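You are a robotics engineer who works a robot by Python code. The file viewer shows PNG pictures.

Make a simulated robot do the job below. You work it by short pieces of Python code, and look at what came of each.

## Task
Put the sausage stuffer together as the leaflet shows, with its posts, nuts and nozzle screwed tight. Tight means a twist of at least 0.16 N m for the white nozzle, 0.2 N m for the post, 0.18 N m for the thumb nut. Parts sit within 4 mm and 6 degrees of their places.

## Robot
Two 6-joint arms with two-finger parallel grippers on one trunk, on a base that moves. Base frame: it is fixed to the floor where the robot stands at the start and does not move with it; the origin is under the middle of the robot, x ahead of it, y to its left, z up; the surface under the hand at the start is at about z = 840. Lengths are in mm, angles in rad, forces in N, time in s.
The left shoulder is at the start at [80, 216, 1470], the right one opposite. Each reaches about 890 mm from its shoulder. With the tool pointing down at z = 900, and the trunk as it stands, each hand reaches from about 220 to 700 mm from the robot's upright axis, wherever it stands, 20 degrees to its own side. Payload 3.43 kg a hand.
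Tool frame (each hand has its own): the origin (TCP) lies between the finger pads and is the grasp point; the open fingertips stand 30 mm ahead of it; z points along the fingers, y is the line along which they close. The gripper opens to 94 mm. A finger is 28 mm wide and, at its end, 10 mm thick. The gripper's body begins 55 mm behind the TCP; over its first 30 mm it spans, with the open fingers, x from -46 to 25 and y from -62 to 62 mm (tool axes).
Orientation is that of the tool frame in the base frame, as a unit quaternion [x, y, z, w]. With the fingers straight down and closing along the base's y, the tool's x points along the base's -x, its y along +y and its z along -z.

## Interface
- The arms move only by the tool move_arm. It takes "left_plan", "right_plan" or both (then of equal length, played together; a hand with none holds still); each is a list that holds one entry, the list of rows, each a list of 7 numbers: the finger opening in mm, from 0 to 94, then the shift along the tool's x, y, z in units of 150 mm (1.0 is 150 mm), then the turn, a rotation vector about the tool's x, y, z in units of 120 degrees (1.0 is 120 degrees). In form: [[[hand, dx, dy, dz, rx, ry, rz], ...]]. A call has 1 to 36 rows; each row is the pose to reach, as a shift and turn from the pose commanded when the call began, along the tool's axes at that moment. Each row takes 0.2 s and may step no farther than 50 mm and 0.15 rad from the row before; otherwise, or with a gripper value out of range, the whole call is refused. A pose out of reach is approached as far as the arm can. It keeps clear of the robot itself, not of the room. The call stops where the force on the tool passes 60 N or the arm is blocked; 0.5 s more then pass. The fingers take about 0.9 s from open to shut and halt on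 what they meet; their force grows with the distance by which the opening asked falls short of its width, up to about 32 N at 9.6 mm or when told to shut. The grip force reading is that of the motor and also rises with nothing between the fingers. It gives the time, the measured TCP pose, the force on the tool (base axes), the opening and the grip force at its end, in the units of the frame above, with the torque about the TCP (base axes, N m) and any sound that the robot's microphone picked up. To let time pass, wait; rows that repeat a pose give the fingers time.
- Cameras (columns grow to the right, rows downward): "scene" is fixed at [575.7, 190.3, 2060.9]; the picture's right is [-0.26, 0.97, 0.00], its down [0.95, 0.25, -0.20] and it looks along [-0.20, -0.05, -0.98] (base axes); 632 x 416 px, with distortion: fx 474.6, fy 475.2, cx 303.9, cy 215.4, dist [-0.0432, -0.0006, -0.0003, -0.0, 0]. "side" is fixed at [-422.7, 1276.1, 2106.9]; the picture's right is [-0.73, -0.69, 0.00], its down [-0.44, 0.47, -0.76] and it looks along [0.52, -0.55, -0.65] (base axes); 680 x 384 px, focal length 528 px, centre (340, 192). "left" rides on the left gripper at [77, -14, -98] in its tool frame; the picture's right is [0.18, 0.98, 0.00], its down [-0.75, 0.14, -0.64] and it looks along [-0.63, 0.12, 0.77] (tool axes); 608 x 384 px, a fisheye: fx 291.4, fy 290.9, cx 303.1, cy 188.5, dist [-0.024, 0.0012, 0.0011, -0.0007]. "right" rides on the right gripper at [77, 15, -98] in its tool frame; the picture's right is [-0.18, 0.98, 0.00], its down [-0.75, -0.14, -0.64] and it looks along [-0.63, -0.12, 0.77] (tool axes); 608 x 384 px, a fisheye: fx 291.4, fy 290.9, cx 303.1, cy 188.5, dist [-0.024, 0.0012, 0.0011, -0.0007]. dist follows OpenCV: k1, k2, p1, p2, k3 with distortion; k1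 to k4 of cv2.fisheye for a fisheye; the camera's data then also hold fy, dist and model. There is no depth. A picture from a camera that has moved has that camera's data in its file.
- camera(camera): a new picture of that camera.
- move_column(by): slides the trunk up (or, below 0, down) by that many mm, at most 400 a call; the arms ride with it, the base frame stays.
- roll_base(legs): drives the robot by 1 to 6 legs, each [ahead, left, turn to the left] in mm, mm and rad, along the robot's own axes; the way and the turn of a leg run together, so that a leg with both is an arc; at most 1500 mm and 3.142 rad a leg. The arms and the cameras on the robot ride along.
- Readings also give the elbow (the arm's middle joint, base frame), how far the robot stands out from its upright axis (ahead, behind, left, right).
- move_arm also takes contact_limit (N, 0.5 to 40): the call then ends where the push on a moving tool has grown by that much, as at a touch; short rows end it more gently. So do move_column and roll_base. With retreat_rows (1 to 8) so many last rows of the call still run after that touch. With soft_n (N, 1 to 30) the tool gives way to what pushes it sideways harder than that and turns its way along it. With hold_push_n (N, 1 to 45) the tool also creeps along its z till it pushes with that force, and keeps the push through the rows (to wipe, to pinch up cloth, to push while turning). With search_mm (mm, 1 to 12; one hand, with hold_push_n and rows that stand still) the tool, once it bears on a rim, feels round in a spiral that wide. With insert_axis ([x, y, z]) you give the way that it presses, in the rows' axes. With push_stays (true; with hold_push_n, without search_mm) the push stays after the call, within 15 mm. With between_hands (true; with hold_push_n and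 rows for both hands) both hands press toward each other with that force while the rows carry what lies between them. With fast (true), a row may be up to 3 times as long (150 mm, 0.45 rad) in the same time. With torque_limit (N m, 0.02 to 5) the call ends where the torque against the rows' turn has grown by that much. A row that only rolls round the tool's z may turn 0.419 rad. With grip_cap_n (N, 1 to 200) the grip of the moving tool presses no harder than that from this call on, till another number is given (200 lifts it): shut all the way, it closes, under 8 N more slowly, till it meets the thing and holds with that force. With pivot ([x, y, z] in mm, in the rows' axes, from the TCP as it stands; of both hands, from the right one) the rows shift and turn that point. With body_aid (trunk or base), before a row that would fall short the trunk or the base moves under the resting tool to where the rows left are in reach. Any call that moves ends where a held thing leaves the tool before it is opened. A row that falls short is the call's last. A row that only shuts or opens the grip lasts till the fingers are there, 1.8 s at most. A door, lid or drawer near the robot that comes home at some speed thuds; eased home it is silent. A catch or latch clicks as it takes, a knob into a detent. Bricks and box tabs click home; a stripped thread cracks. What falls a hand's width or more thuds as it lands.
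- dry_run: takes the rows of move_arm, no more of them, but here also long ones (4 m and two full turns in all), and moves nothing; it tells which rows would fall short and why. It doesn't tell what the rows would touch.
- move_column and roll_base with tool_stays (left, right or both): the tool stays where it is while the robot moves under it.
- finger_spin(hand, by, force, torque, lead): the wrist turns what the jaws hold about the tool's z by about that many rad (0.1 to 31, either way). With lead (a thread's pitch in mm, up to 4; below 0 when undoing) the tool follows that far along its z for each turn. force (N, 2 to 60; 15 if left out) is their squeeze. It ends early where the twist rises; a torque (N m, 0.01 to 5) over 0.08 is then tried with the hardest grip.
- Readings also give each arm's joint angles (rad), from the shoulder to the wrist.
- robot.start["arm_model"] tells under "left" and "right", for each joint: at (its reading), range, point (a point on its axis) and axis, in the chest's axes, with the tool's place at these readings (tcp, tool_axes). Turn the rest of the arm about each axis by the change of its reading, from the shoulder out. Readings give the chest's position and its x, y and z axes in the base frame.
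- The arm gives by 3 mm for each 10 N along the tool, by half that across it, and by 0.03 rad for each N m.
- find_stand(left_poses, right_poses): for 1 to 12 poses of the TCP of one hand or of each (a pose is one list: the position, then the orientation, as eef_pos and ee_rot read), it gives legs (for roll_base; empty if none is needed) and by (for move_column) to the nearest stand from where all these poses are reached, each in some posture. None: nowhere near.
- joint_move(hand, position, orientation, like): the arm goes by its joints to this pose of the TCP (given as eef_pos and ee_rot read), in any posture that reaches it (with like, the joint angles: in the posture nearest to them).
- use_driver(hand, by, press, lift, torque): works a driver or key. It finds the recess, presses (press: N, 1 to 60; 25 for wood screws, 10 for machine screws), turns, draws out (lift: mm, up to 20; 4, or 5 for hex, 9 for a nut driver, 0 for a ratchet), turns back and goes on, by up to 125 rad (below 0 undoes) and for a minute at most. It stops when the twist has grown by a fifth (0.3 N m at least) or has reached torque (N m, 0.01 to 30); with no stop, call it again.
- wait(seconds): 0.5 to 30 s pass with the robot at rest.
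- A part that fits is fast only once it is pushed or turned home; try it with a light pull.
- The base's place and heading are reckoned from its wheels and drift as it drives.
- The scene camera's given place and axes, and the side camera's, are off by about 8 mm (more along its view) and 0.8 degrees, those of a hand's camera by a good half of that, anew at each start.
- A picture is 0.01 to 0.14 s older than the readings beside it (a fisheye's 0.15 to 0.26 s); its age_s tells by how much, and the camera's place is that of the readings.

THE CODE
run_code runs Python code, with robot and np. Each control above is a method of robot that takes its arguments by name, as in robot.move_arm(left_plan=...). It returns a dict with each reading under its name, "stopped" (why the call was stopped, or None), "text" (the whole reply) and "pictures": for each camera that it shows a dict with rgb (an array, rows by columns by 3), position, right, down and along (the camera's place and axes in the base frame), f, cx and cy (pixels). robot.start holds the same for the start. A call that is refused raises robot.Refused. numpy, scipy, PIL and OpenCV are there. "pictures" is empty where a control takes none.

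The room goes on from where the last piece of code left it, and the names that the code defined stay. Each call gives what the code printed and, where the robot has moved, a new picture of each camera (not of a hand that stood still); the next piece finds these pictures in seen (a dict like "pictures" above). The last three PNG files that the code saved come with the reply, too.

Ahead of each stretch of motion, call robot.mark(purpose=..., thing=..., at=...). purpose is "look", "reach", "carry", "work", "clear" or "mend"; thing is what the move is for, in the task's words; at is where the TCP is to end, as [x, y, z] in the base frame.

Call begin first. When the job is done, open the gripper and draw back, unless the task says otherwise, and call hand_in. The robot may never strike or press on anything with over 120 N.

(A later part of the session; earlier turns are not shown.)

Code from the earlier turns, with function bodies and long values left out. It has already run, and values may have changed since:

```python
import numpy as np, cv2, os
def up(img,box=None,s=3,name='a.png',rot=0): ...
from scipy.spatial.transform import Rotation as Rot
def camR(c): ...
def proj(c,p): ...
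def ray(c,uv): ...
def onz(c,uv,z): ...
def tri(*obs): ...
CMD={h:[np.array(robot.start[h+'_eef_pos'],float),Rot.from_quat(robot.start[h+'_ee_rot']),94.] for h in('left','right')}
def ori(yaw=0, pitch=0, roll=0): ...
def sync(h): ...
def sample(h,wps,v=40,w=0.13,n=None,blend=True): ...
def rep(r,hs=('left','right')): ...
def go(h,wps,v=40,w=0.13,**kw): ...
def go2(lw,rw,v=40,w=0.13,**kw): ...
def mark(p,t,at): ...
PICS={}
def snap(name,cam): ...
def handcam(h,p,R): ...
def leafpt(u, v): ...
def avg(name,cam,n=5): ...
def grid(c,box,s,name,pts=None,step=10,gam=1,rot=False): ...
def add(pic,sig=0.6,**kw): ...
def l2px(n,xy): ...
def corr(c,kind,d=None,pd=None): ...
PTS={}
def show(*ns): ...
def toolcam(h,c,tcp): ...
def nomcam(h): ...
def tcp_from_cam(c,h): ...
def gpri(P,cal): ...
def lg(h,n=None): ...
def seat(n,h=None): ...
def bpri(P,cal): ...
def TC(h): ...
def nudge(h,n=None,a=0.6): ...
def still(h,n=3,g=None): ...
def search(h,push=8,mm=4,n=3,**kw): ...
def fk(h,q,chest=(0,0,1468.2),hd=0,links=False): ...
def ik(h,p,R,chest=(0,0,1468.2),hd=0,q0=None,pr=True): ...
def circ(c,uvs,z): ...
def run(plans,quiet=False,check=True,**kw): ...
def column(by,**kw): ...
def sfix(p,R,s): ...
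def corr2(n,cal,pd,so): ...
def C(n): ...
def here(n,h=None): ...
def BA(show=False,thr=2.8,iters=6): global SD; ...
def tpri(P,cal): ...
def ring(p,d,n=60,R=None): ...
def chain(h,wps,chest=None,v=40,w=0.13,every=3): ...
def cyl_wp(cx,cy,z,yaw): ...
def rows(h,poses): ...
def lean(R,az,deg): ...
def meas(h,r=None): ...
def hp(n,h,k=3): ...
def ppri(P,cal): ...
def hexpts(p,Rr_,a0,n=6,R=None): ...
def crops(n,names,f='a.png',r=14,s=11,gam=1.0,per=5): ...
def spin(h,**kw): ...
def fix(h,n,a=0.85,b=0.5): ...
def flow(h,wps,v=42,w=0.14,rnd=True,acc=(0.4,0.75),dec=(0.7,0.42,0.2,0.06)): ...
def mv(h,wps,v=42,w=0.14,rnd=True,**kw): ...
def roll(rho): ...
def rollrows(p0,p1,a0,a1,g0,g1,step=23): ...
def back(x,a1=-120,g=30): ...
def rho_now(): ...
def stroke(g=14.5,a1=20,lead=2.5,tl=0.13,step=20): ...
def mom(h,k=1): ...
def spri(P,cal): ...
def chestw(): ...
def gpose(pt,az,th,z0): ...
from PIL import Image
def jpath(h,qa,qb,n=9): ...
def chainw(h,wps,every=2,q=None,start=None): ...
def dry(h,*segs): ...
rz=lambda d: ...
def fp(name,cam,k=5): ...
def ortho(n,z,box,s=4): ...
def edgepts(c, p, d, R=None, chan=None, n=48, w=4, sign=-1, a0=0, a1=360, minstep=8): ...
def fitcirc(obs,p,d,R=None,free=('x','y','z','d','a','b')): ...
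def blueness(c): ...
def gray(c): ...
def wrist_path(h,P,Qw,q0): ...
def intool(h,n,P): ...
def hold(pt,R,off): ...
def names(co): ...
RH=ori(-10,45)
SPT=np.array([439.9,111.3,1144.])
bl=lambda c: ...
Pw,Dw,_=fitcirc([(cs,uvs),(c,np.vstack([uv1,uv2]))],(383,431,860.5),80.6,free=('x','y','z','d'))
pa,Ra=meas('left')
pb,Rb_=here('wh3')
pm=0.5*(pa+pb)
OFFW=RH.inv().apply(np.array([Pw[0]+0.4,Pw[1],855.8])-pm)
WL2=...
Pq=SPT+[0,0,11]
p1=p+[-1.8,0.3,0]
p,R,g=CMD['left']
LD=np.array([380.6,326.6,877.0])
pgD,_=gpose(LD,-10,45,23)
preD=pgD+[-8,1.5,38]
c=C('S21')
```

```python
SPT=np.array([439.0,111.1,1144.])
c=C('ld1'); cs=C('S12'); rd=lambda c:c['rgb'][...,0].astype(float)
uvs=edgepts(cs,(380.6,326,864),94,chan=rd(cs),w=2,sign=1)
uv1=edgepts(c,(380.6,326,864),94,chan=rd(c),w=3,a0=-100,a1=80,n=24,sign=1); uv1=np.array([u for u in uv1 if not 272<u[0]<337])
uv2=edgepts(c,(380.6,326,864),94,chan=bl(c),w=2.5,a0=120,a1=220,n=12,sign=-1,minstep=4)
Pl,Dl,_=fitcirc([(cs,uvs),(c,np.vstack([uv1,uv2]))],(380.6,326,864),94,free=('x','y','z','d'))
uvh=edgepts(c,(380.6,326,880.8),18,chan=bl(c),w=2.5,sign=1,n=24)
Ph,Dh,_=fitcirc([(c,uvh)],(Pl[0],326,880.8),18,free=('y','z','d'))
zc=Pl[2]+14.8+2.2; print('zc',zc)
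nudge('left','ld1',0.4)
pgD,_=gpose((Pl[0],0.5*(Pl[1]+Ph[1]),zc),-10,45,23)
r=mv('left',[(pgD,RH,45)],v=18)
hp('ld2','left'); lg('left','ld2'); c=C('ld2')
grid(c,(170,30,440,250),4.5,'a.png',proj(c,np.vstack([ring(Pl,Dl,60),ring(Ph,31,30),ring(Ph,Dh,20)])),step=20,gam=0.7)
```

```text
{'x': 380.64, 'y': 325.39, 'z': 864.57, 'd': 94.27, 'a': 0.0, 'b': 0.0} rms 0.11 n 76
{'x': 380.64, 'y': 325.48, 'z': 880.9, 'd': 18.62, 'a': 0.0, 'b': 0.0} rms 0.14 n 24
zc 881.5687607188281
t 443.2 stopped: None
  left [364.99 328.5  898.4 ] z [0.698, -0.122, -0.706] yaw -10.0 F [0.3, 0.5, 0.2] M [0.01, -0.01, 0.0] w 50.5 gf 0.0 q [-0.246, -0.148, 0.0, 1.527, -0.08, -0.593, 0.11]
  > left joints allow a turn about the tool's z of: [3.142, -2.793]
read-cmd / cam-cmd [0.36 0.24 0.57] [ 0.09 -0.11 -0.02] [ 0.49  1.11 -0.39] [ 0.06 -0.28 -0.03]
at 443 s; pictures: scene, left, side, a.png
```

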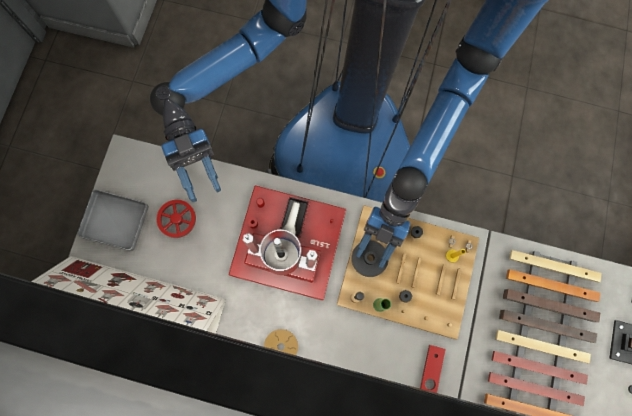

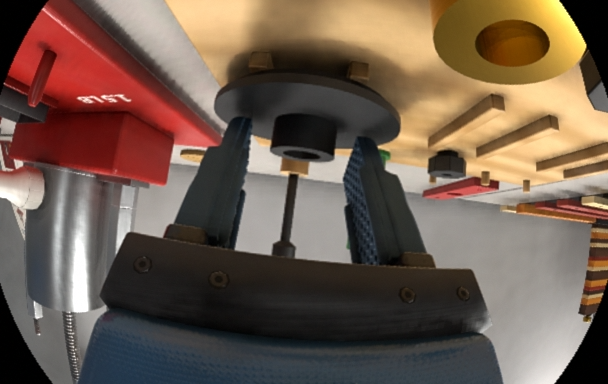

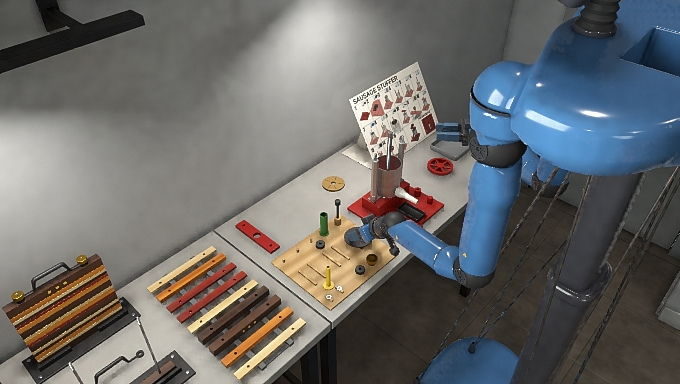

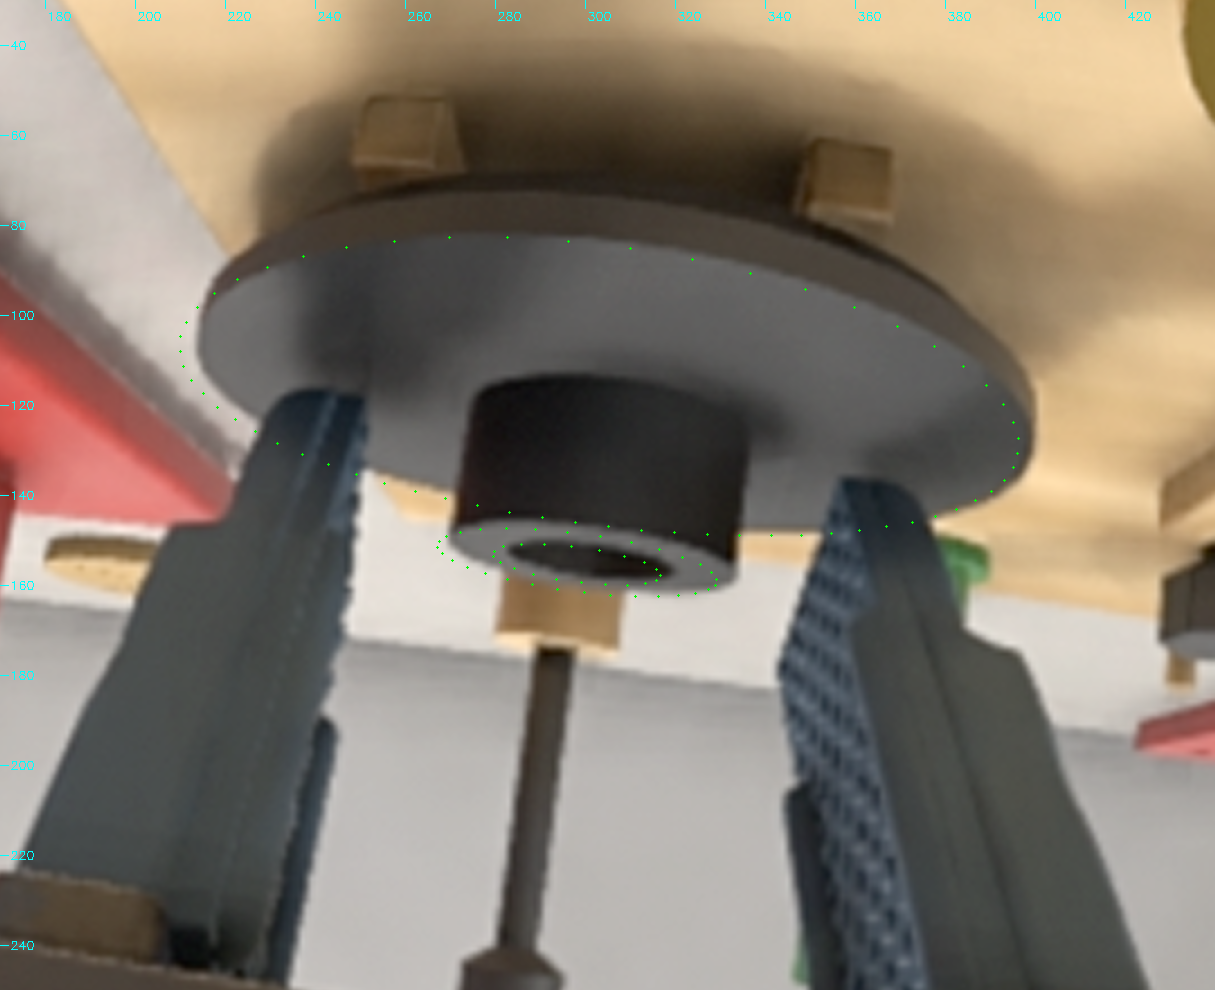

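```python
p,R,g=CMD['left']; p=p+[2,0,-0.3]
run({'left':[(p,R,42),(p,R,42),(p,R,16),(p,R,16),(p,R,16),(p,R,16)]})
hp('ld3','left')
pa,Ra=meas('left'); pb,Rb_=here('ld3'); pm=0.5*(pa+pb)
OFFD=RH.inv().apply(np.array([Pl[0],Pl[1],855.8])-pm); OFFD[1]=0; print(OFFD)
mark('carry','black lid',hold((438.1,111.8,1016.5),RH,OFFD)[0])
WL2=[(p+[0,0,25],RH,None,20)]+[hold(pt,RH,OFFD) for pt in [(381,322,950),(395,280,1085),(422,200,1165)]]+[hold(SPT+[-1.5,0.5,11],RH,OFFD)+(None,26)]
r=mv('left',WL2,v=38)
hp('ld4','left'); hp('ob11','right',5); fp('S22','scene'); lg('left','ld4')
Pq=SPT+[0,0,11]
c=C('ob11'); grid(c,(345,70,465,140),11,'a.png',proj(c,np.vstack([ring(SPT,16,24),ring(Pq,85,60),ring(Pq,18.6,24)])),step=10,gam=0.5)
c=C('ld4'); grid(c,(200,0,410,210),5,'b.png',proj(c,np.vstack([ring(SPT-[0,0,10],16,24),ring(SPT-[0,0,40],16,24),ring(Pq+[0,0,25.1],32,30),ring(Pq+[0,0,8.8],94.3,60)])),step=20,gam=0.7)
```

```text
t 445.7 stopped: None
  left [367.49 329.6  898.9 ] z [0.699, -0.121, -0.705] yaw -9.9 F [0.4, -0.6, 4.2] M [-0.04, -0.01, 0.0] w 30.6 gf 32.1 q [-0.239, -0.143, 0.0, 1.522, -0.07, -0.593, 0.098]
  > left_mean force: [-0.08, -0.03, 1.19]
  > right_mean force: [0.05, -0.05, 0.05]
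  > left joints allow a turn about the tool's z of: [3.142, -2.793]
[20.1   0.   39.86]
t 449.4 stopped: None
  left [ 424.04  112.92 1196.9 ] z [0.696, -0.124, -0.707] yaw -10.1 F [0.2, 0.5, -1.5] M [0.04, -0.01, 0.03] w 30.6 gf 32.2 q [-0.702, 0.374, 0.0, 1.848, -0.36, -1.508, 0.407]
  > left joints allow a turn about the tool's z of: [3.316, -2.443]
read-cmd / cam-cmd [ 0.31 -1.11 -0.5 ] [-0.    0.01 -0.07] [ 0.52 -0.26 -1.21] [-0.02 -0.16  0.01]
at 449 s; pictures: scene, left, side, a.png, b.png
```

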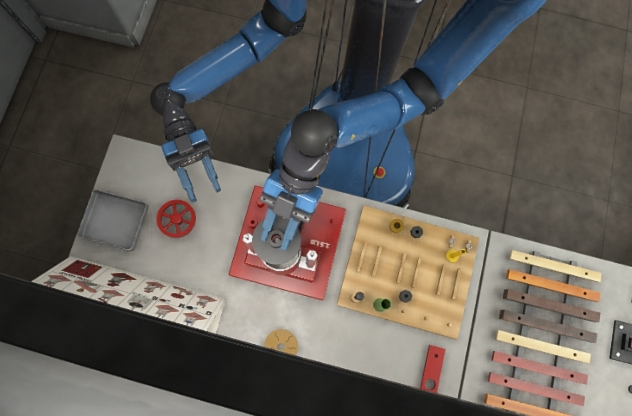

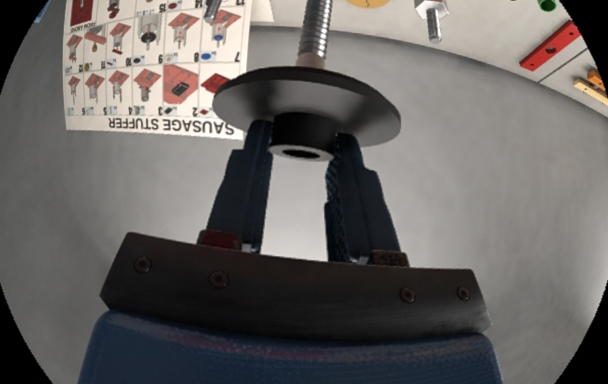

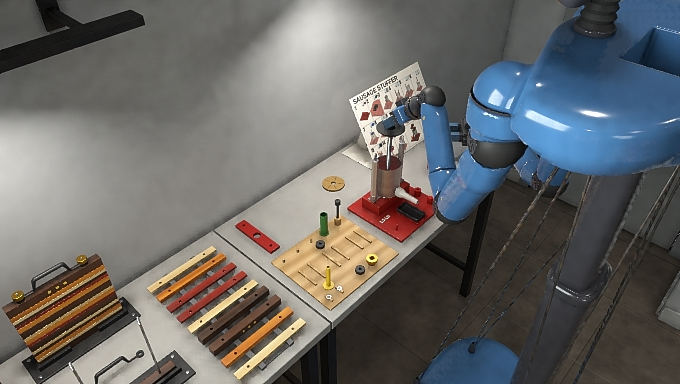

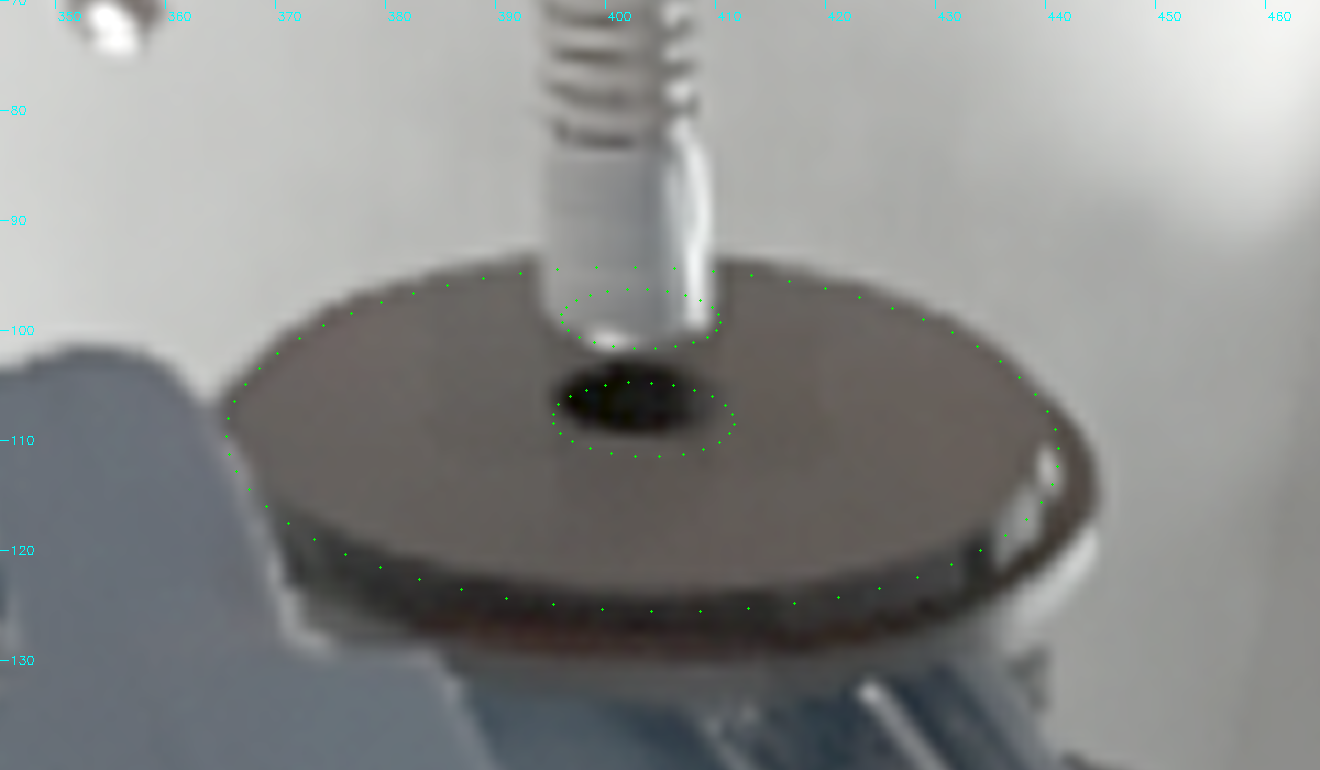

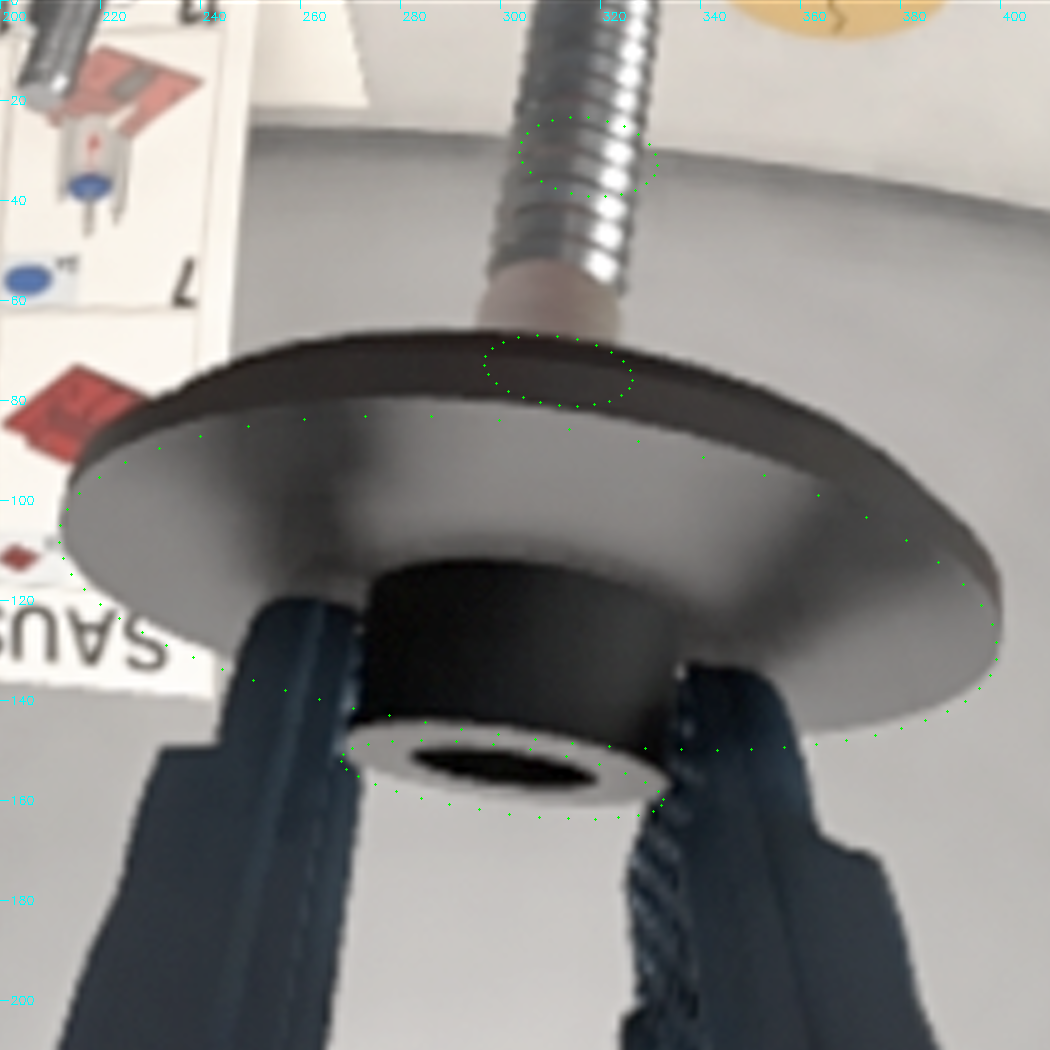

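```python
p,R,g=CMD['left']; p1=p+[-0.7,-0.9,0]; z0_=meas('left')[0][2]
r=go('left',[(p1+[0,0,-4],R,g,4),(p1+[0,0,-20],R,g,4),(p1+[-0.7,0.6,-125],R,g,10),(p1+[-0.7,0.6,-143],R,g,3)],contact_limit=3)
print('went down',z0_-meas('left')[0][2])
hp('ld5','left'); fp('S23','scene'); lg('left','ld5')
c=C('ld5'); grid(c,(190,40,420,180),6,'b.png',None,step=20,gam=0.7)
```

```text
t 456.6 stopped: stopped in row 23 (left hand): the force on the tool changed by as much as was asked; the commanded pose now lies on the row's line, as far along as the tool got
  left [ 424.14  114.82 1059.  ] z [0.697, -0.126, -0.706] yaw -10.2 F [1.6, -1.1, 0.2] M [-0.02, -0.09, -0.03] w 30.6 gf 32.1 q [-0.703, 0.241, 0.0, 1.583, -0.401, -1.138, 0.56]
  > left joints allow a turn about the tool's z of: [3.491, -2.443]
  > stopped in row 23 (left hand): the force on the tool changed by as much as was asked; the commanded pose now lies on the row's line, as far along as the tool got
went down 137.9000000000001
read-cmd / cam-cmd [0. 0. 0.] [0. 0. 0.] [-1.36 -0.52 -0.37] [-0.01 -0.22  0.15]
at 457 s; pictures: scene, left, side, b.png
```

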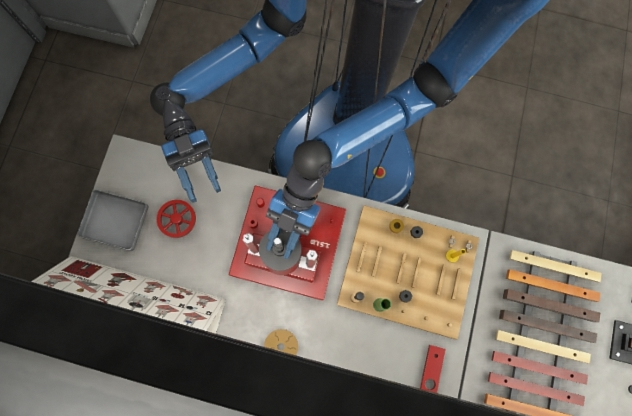

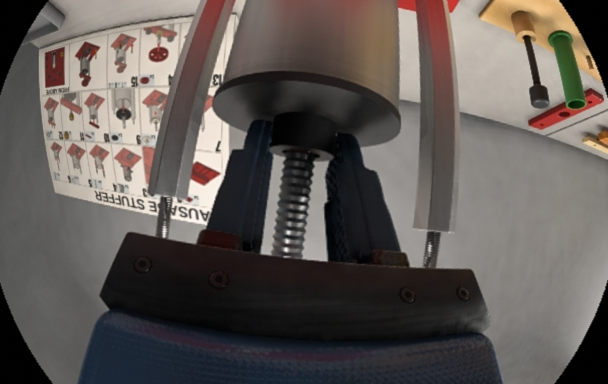

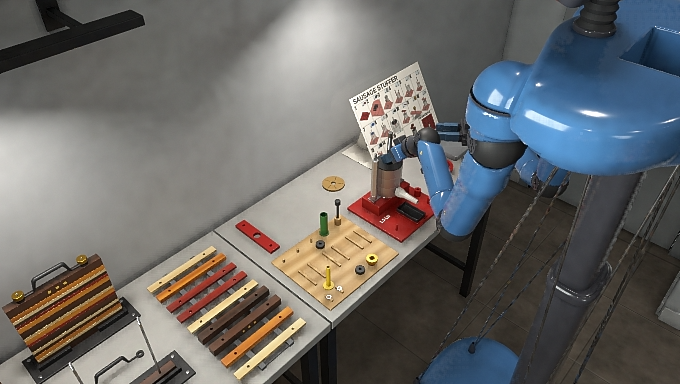

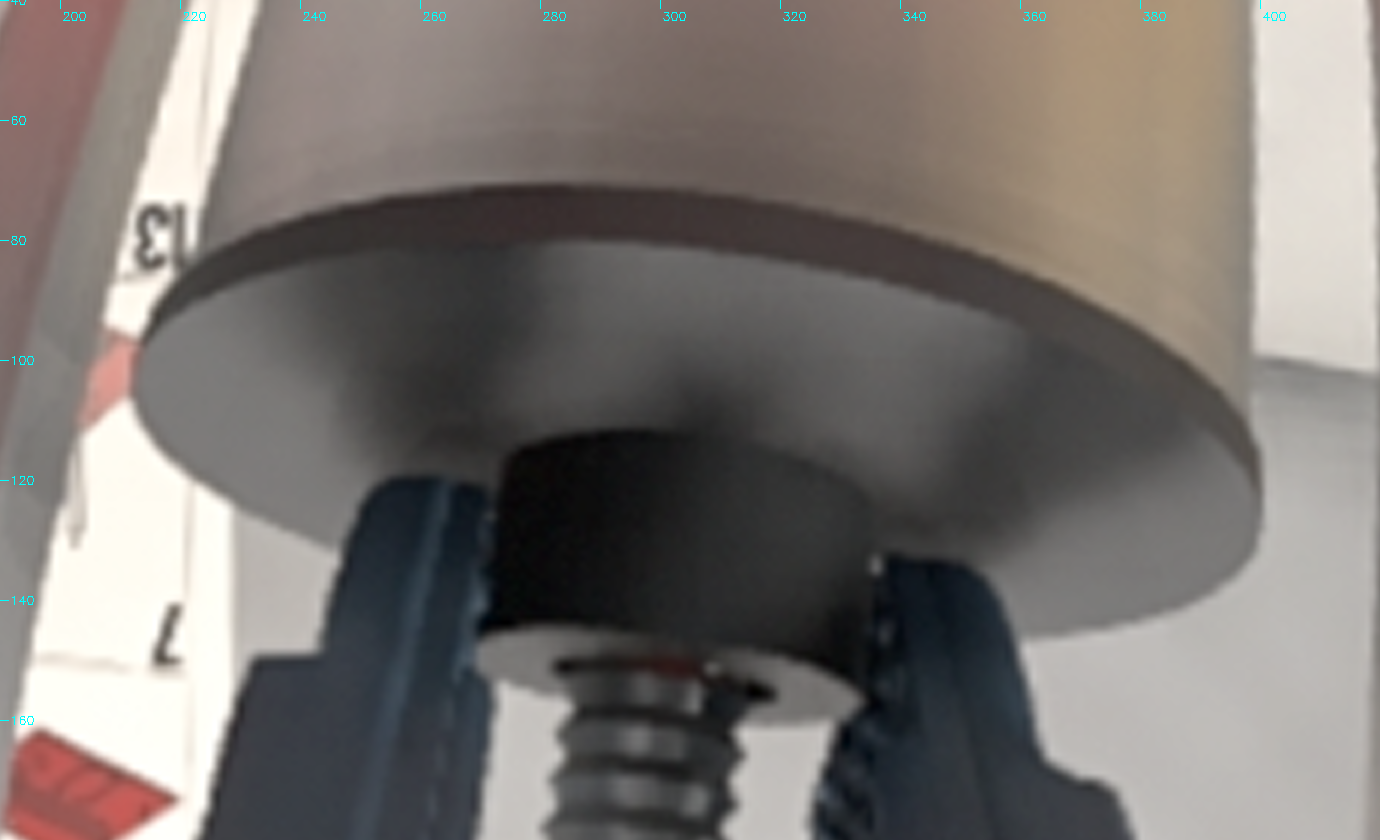

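```python
ch,hd=chestw()
BAR=np.array([642.3,541.5,846.0])
for pit,dzc in((25,-170),(25,-200),(20,-220),(30,-160)):
    pb_,Rb_=gpose(BAR+[0,0,3],0,pit,21)
    print(pit,dzc); q,e=ik('left',pb_,Rb_,ch+[0,0,dzc],hd,np.array([0.2,0.8,0,0.6,0,-0.9,0]))
    ik('right',CMD['right'][0],CMD['right'][1],ch+[0,0,dzc],hd)
    for z in(1165,1080):
        ik('left',*gpose((438.1,112.5,z),-90,pit,21),ch,hd,np.array([-0.5,0.5,0,1.5,0.3,-1.8,-1]))
c=C('S21'); pts=[(x,541.55+y,851) for x in(557.5,727) for y in(-19,19)]
for n in ('bl1','wh1','ld1','left2','S21','D16'):
    print(n,proj(C(n),PTS['barC']).round(1))
Image.fromarray(ortho('S21',851,(540,680,500,585),7)).save('a.png')
Image.fromarray(ortho('D16',851,(540,745,500,585),5)).save('b.png')
```

```text
25 -170
left [633. 542. 868.] q [ 0.19  0.9   0.53  0.1  -1.   -0.23] err 0.0 elbow [ 244.  481. 1136.]
right [ 352.  -85. 1088.] q [ 0.7  -0.04  2.13  1.43 -1.4  -1.04] err 0.0 elbow [-36. -24. 970.]
left [ 438.  121. 1184.] q [-0.42  0.65  1.47  0.42 -1.9  -0.98] err 0.0 elbow [ 171.  323. 1237.]
left [ 438.  121. 1099.] q [-0.42  0.57  1.33  0.4  -1.7  -1.07] err 0.0 elbow [ 151.  332. 1218.]
25 -200
left [633. 542. 868.] q [ 0.19  0.86  0.7   0.09 -1.13 -0.22] err 0.0 elbow [ 236.  480. 1094.]
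right [ 352.  -85. 1088.] q [ 0.7  -0.    2.19  1.41 -1.42 -0.93] err 0.0 elbow [-25. -33. 941.]
left [ 438.  121. 1184.] q [-0.42  0.65  1.47  0.42 -1.9  -0.98] err 0.0 elbow [ 171.  323. 1237.]
left [ 438.  121. 1099.] q [-0.42  0.57  1.33  0.4  -1.7  -1.07] err 0.0 elbow [ 151.  332. 1218.]
20 -220
left [635. 542. 869.] q [ 0.18  0.95  0.61  0.07 -1.22 -0.2 ] err 0.0 elbow [ 254.  482. 1102.]
right [ 352.  -85. 1088.] q [ 0.7   0.03  2.23  1.4  -1.43 -0.87] err 0.0 elbow [-17. -40. 922.]
left [ 438.  120. 1185.] q [-0.45  0.68  1.44  0.34 -1.94 -0.98] err 0.0 elbow [ 175.  313. 1244.]
left [ 438.  120. 1100.] q [-0.45  0.6   1.3   0.32 -1.74 -1.05] err 0.0 elbow [ 155.  322. 1224.]
30 -160
left [632. 542. 867.] q [ 0.19  0.81  0.64  0.12 -0.94 -0.25] err 0.0 elbow [ 225.  479. 1119.]
right [ 352.  -85. 1088.] q [ 0.7  -0.05  2.11  1.44 -1.4  -1.07] err 0.0 elbow [-39. -21. 979.]
left [ 438.  123. 1183.] q [-0.39  0.62  1.49  0.51 -1.86 -0.98] err 0.0 elbow [ 167.  333. 1230.]
left [ 438.  123. 1098.] q [-0.39  0.54  1.34  0.49 -1.66 -1.09] err 0.0 elbow [ 147.  341. 1212.]
bl1 [[461.6 215.7]]
wh1 [[387.4 160.2]]
ld1 [[451.4 172.9]]
left2 [[333.  257.7]]
S21 [[430.  383.8]]
D16 [[256.7 234.8]]
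at 457 s; pictures: a.png, b.png
```

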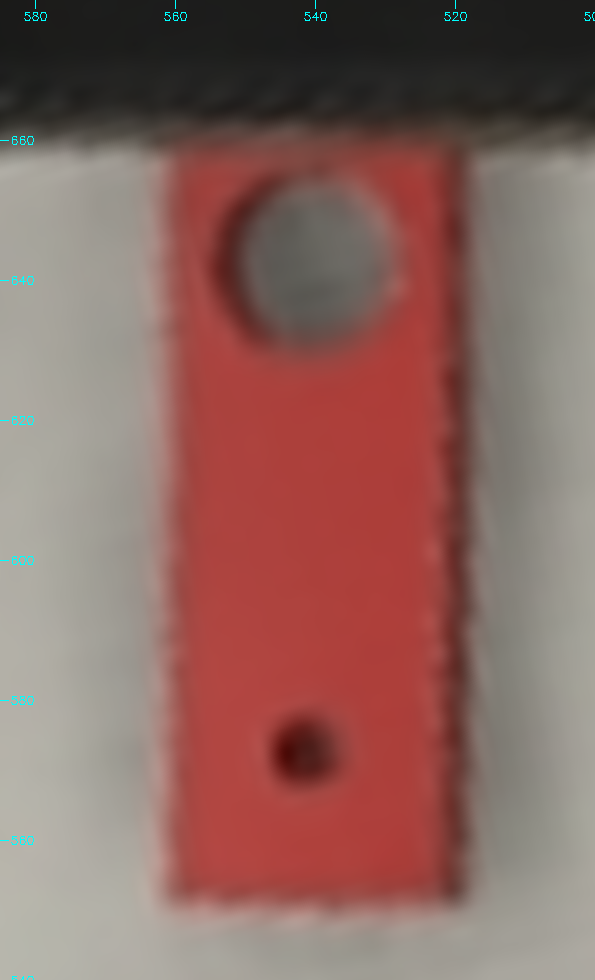

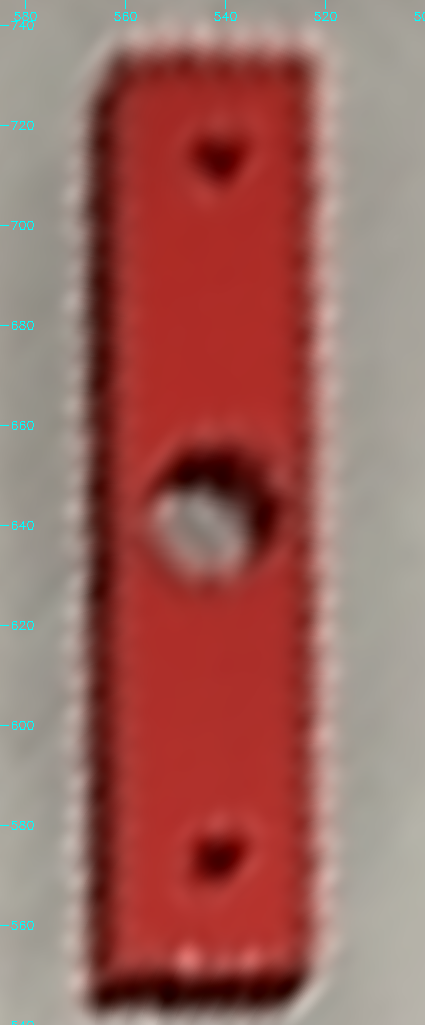

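```python
p,R,g=CMD['left']
mark('clear','black lid',p+[-48,8,25])
r=run({'left':[(p,R,46)]},quiet=True)
RB=ori(0,22); pgB=np.array([637.8,541.5,874.9]); preB=pgB+[-6,0,42]
r=mv('left',[(p+[-16,3,12],R,46,18),(p+[-50,9,26],R,48,28)],quiet=True)
mark('reach','crossbar',pgB)
r=mv('left',[((372,235,1095),ori(-8,42),54),((480,400,1110),ori(-3,32),60),(preB+[0,0,205],RB,62)],v=46)
r=column(-205,tool_stays='right')
hp('cb1','left'); fp('S24','scene',8); hp('ob12','right',5); lg('left','cb1'); lg('right','ob12')
def barpts(P,yaw=0):
    Q=Rot.from_euler('z',yaw,degrees=True); P=np.array(P,float)
    e=[(x,y,0) for x in np.linspace(-91.5,91.5,30) for y in(-19,19)]+[(x,y,0) for x in(-91.5,91.5) for y in np.linspace(-19,19,8)]
    return np.vstack([P+Q.apply(e),ring(P,26,30),ring(P+Q.apply([70.3,0,0]),9.5,14),ring(P+Q.apply([-70.3,0,0]),9.5,14)])
c=C('cb1'); grid(c,(200,0,420,220),5,'a.png',proj(c,barpts((642.3,541.5,851))),step=20)
```

```text
t 462.4 stopped: None
  left [ 629.05  539.05 1122.3 ] z [0.375, 0.002, -0.927] yaw 0.5 F [-0.3, 0.6, -0.6] M [0.01, 0.0, 0.02] w 61.5 gf 0.1 q [0.185, 0.866, 0.0, 0.871, 0.07, -1.358, -0.185]
  > left joints allow a turn about the tool's z of: [2.793, -3.142]
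chest [-139.0, 207.3, 1298.6] [-630.0, 210.0]
t 466.0 stopped: None
  left [630.05 539.15 917.8 ] z [0.375, 0.002, -0.927] yaw 0.5 F [0.3, 0.1, -0.2] M [0.01, 0.0, -0.01] w 61.5 gf 0.0 q [0.183, 0.869, 0.0, 0.864, 0.07, -1.354, -0.183]
  right [ 352.46  -84.63 1091.  ] z [0.788, 0.615, -0.031] yaw 37.9 F [0.5, 0.7, 0.0] M [-0.01, -0.01, 0.02] w 44.0 gf 0.1 q [0.691, 0.01, 0.0, 2.201, 1.412, -1.414, -0.911]
read-cmd / cam-cmd [-1.75 -2.35  0.4 ] [-0.07 -0.01  0.46] [-3.32 -3.01 -1.15] [-0.1  -0.1   0.46]
read-cmd / cam-cmd [0.46 0.37 3.  ] [ 0.21 -0.13 -0.06] [ 0.56 -0.27  2.24] [ 0.25 -0.12 -0.04]
at 466 s; pictures: scene, left, side, a.png
```

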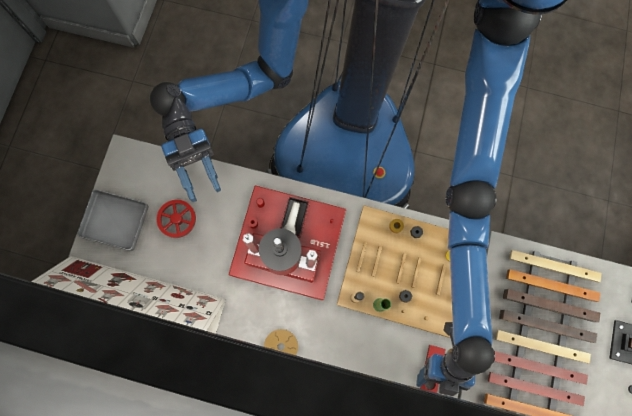

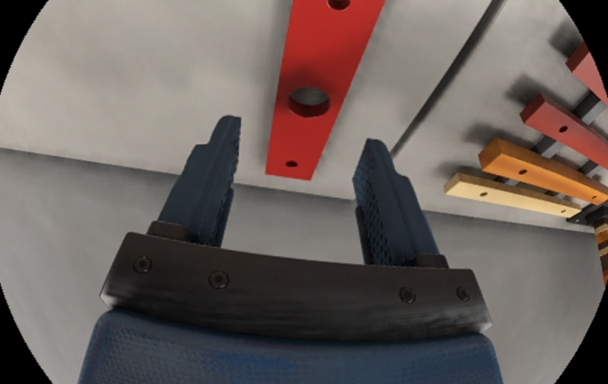

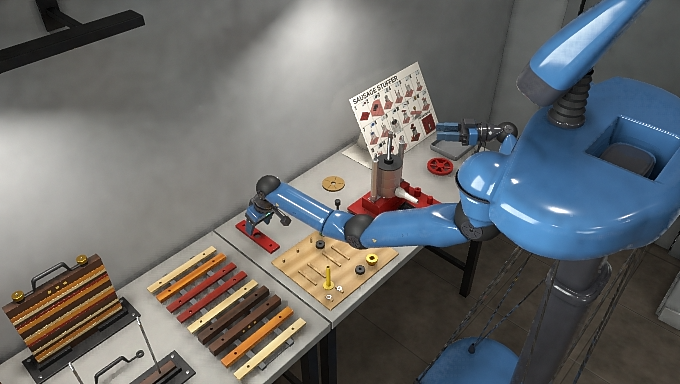

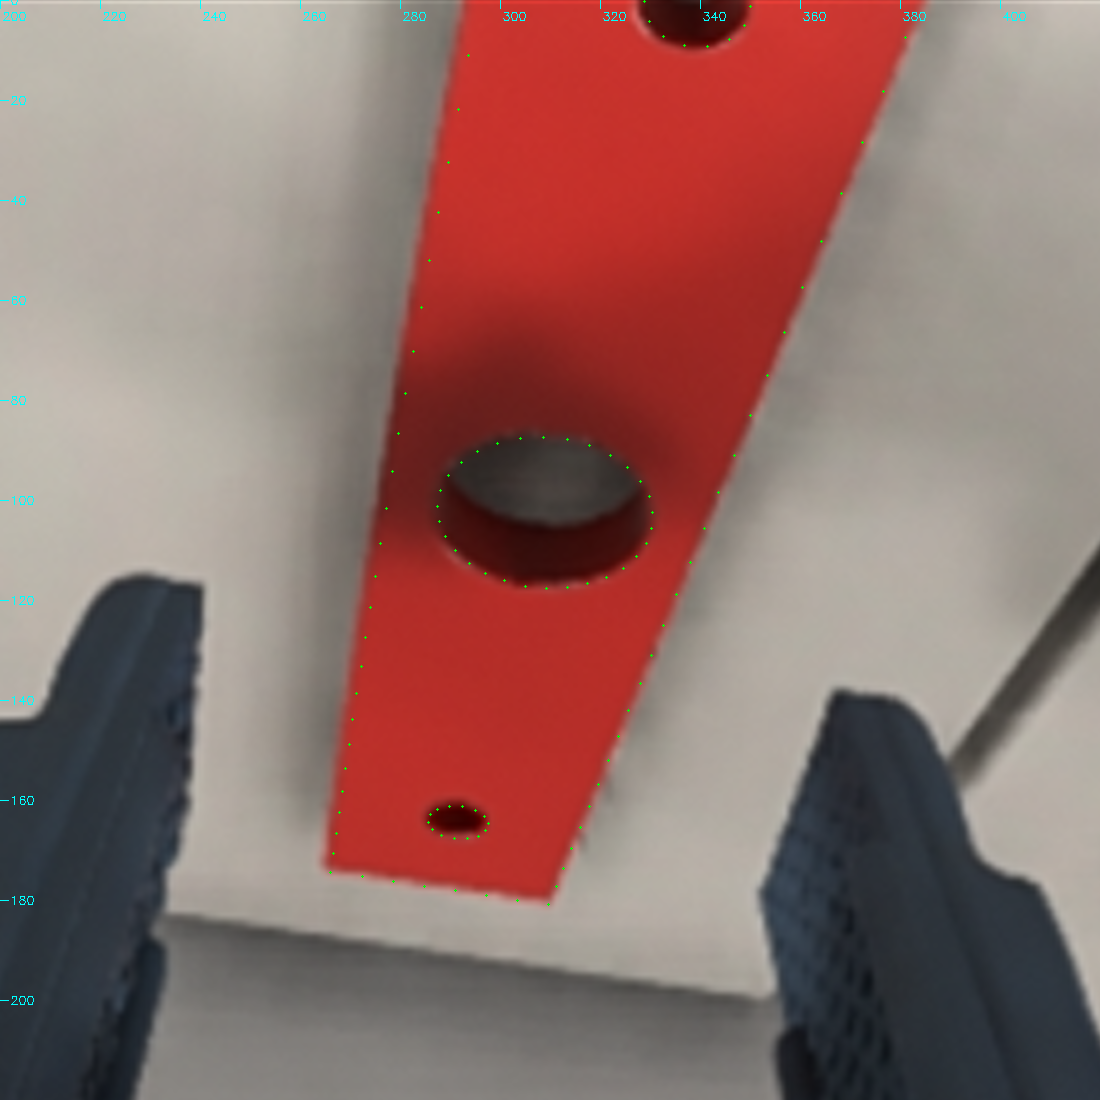

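```python
nudge('left','cb1',0.6)
r=go('left',[(pgB+[-1,0,8],RB,54,12),(pgB,RB,54,3)],contact_limit=4)
hp('cb2','left'); lg('left','cb2')
c=C('cb2'); grid(c,(190,20,420,240),5,'a.png',proj(c,barpts((642.3,541.5,851))),step=20)
uv=edgepts(c,(642.3,541.5,851),26,chan=rd(c),w=3,sign=1,n=36)
P2,D2,_=fitcirc([(c,uv)],(642.3,541.5,851),26,free=('x','y','d')); print(intool('left','cb2',P2), here('cb2')[0])
```

```text
t 468.5 stopped: None
  left [637.15 540.77 875.3 ] z [0.377, -0.004, -0.926] yaw -0.3 F [0.7, -0.1, -0.7] M [-0.01, -0.03, 0.01] w 54.2 gf 0.0 q [0.185, 0.925, 0.0, 0.621, 0.079, -1.171, -0.209]
  > left joints allow a turn about the tool's z of: [2.793, -3.142]
read-cmd / cam-cmd [-0.65 -0.73  0.4 ] [-0.16 -0.15 -0.26] [-1.21 -0.56 -1.65] [-0.08  0.   -0.06]
{'x': 640.9, 'y': 540.96, 'z': 851.0, 'd': 25.43, 'a': 0.0, 'b': 0.0} rms 0.37 n 29
[ 4.34  0.06 22.24] [636.59 540.94 873.25]
at 468 s; pictures: scene, left, side, a.png
```

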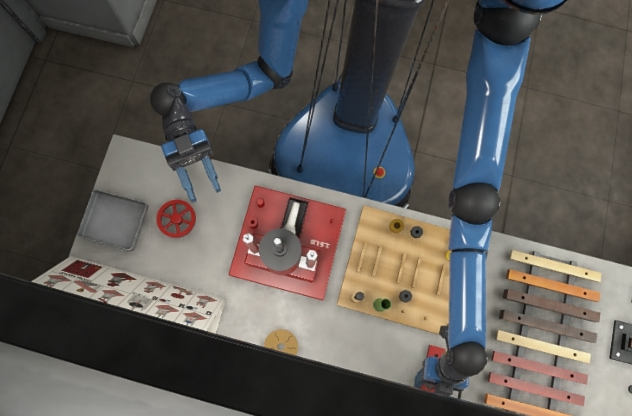

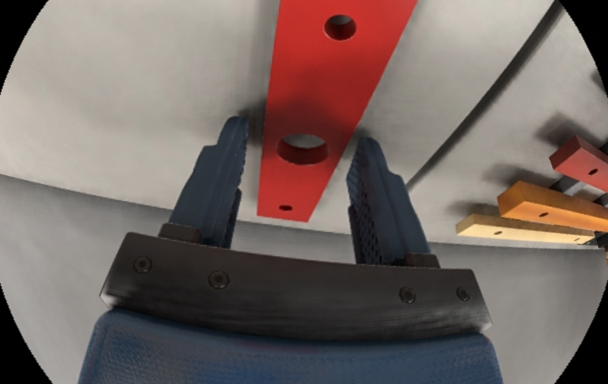

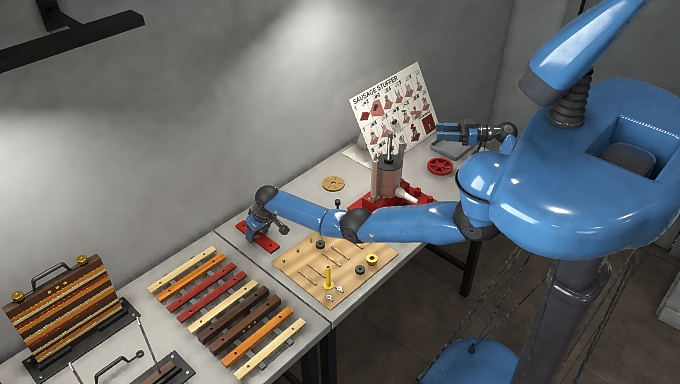

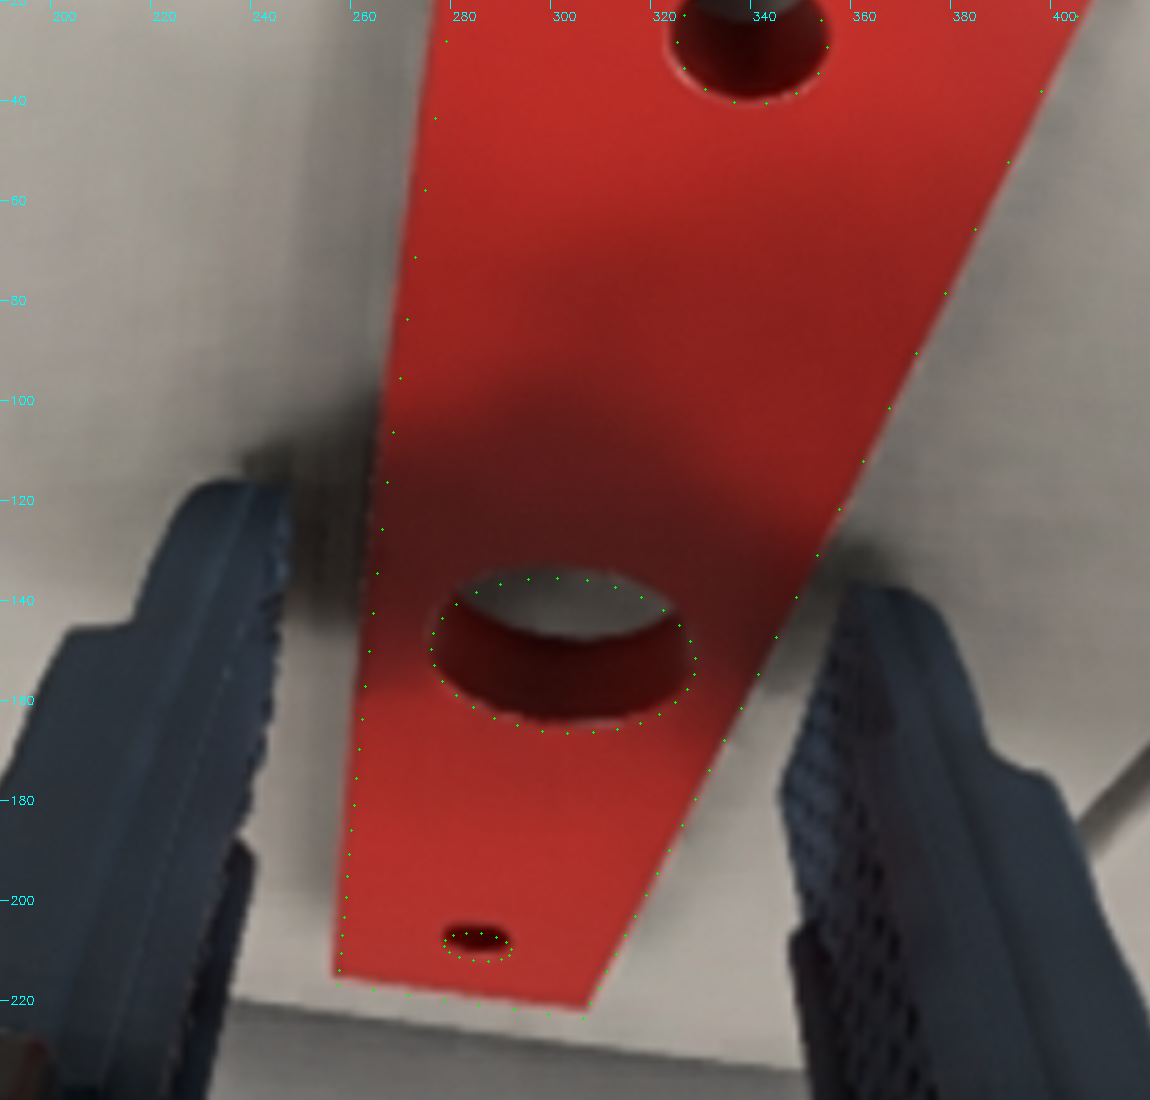

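```python
p,R,g=CMD['left']
run({'left':[(p,R,25)]})
mark('carry','crossbar',(438.1,118,1107))
r=mv('left',[(p+[-4,0,24],R,25)],v=12)
hp('cb3','left')
def toolcam(n,h='left'):
    t=dict(TC(h)); t['rgb']=PICS[n]['rgb']; return t
tc=toolcam('cb3'); Rd=RB.inv(); Pc=np.array([4.2,0,23.0])
bp=Pc+Rd.apply(barpts((0,0,0)))
grid(tc,(240,0,420,240),5,'a.png',proj(tc,bp),step=20)
```

```text
t 469.2 stopped: None
  left [636.35 540.77 875.1 ] z [0.373, -0.002, -0.928] yaw -0.1 F [-0.8, 0.0, -1.5] M [0.09, -0.09, 0.0] w 39.8 gf 32.0 q [0.185, 0.929, 0.0, 0.614, 0.079, -1.168, -0.209]
  > left_mean force: [-0.16, -0.11, 0.14]
  > right_mean force: [-0.23, -0.1, -0.19]
  > left joints allow a turn about the tool's z of: [2.793, -3.142]
t 471.3 stopped: None
  left [632.65 540.06 900.7 ] z [0.373, -0.004, -0.928] yaw -0.1 F [0.4, -0.1, -5.0] M [0.02, 0.03, -0.01] w 39.8 gf 32.3 q [0.187, 0.888, 0.0, 0.775, 0.075, -1.288, -0.201]
  > left joints allow a turn about the tool's z of: [2.793, -3.142]
at 471 s; pictures: scene, left, side, a.png
```

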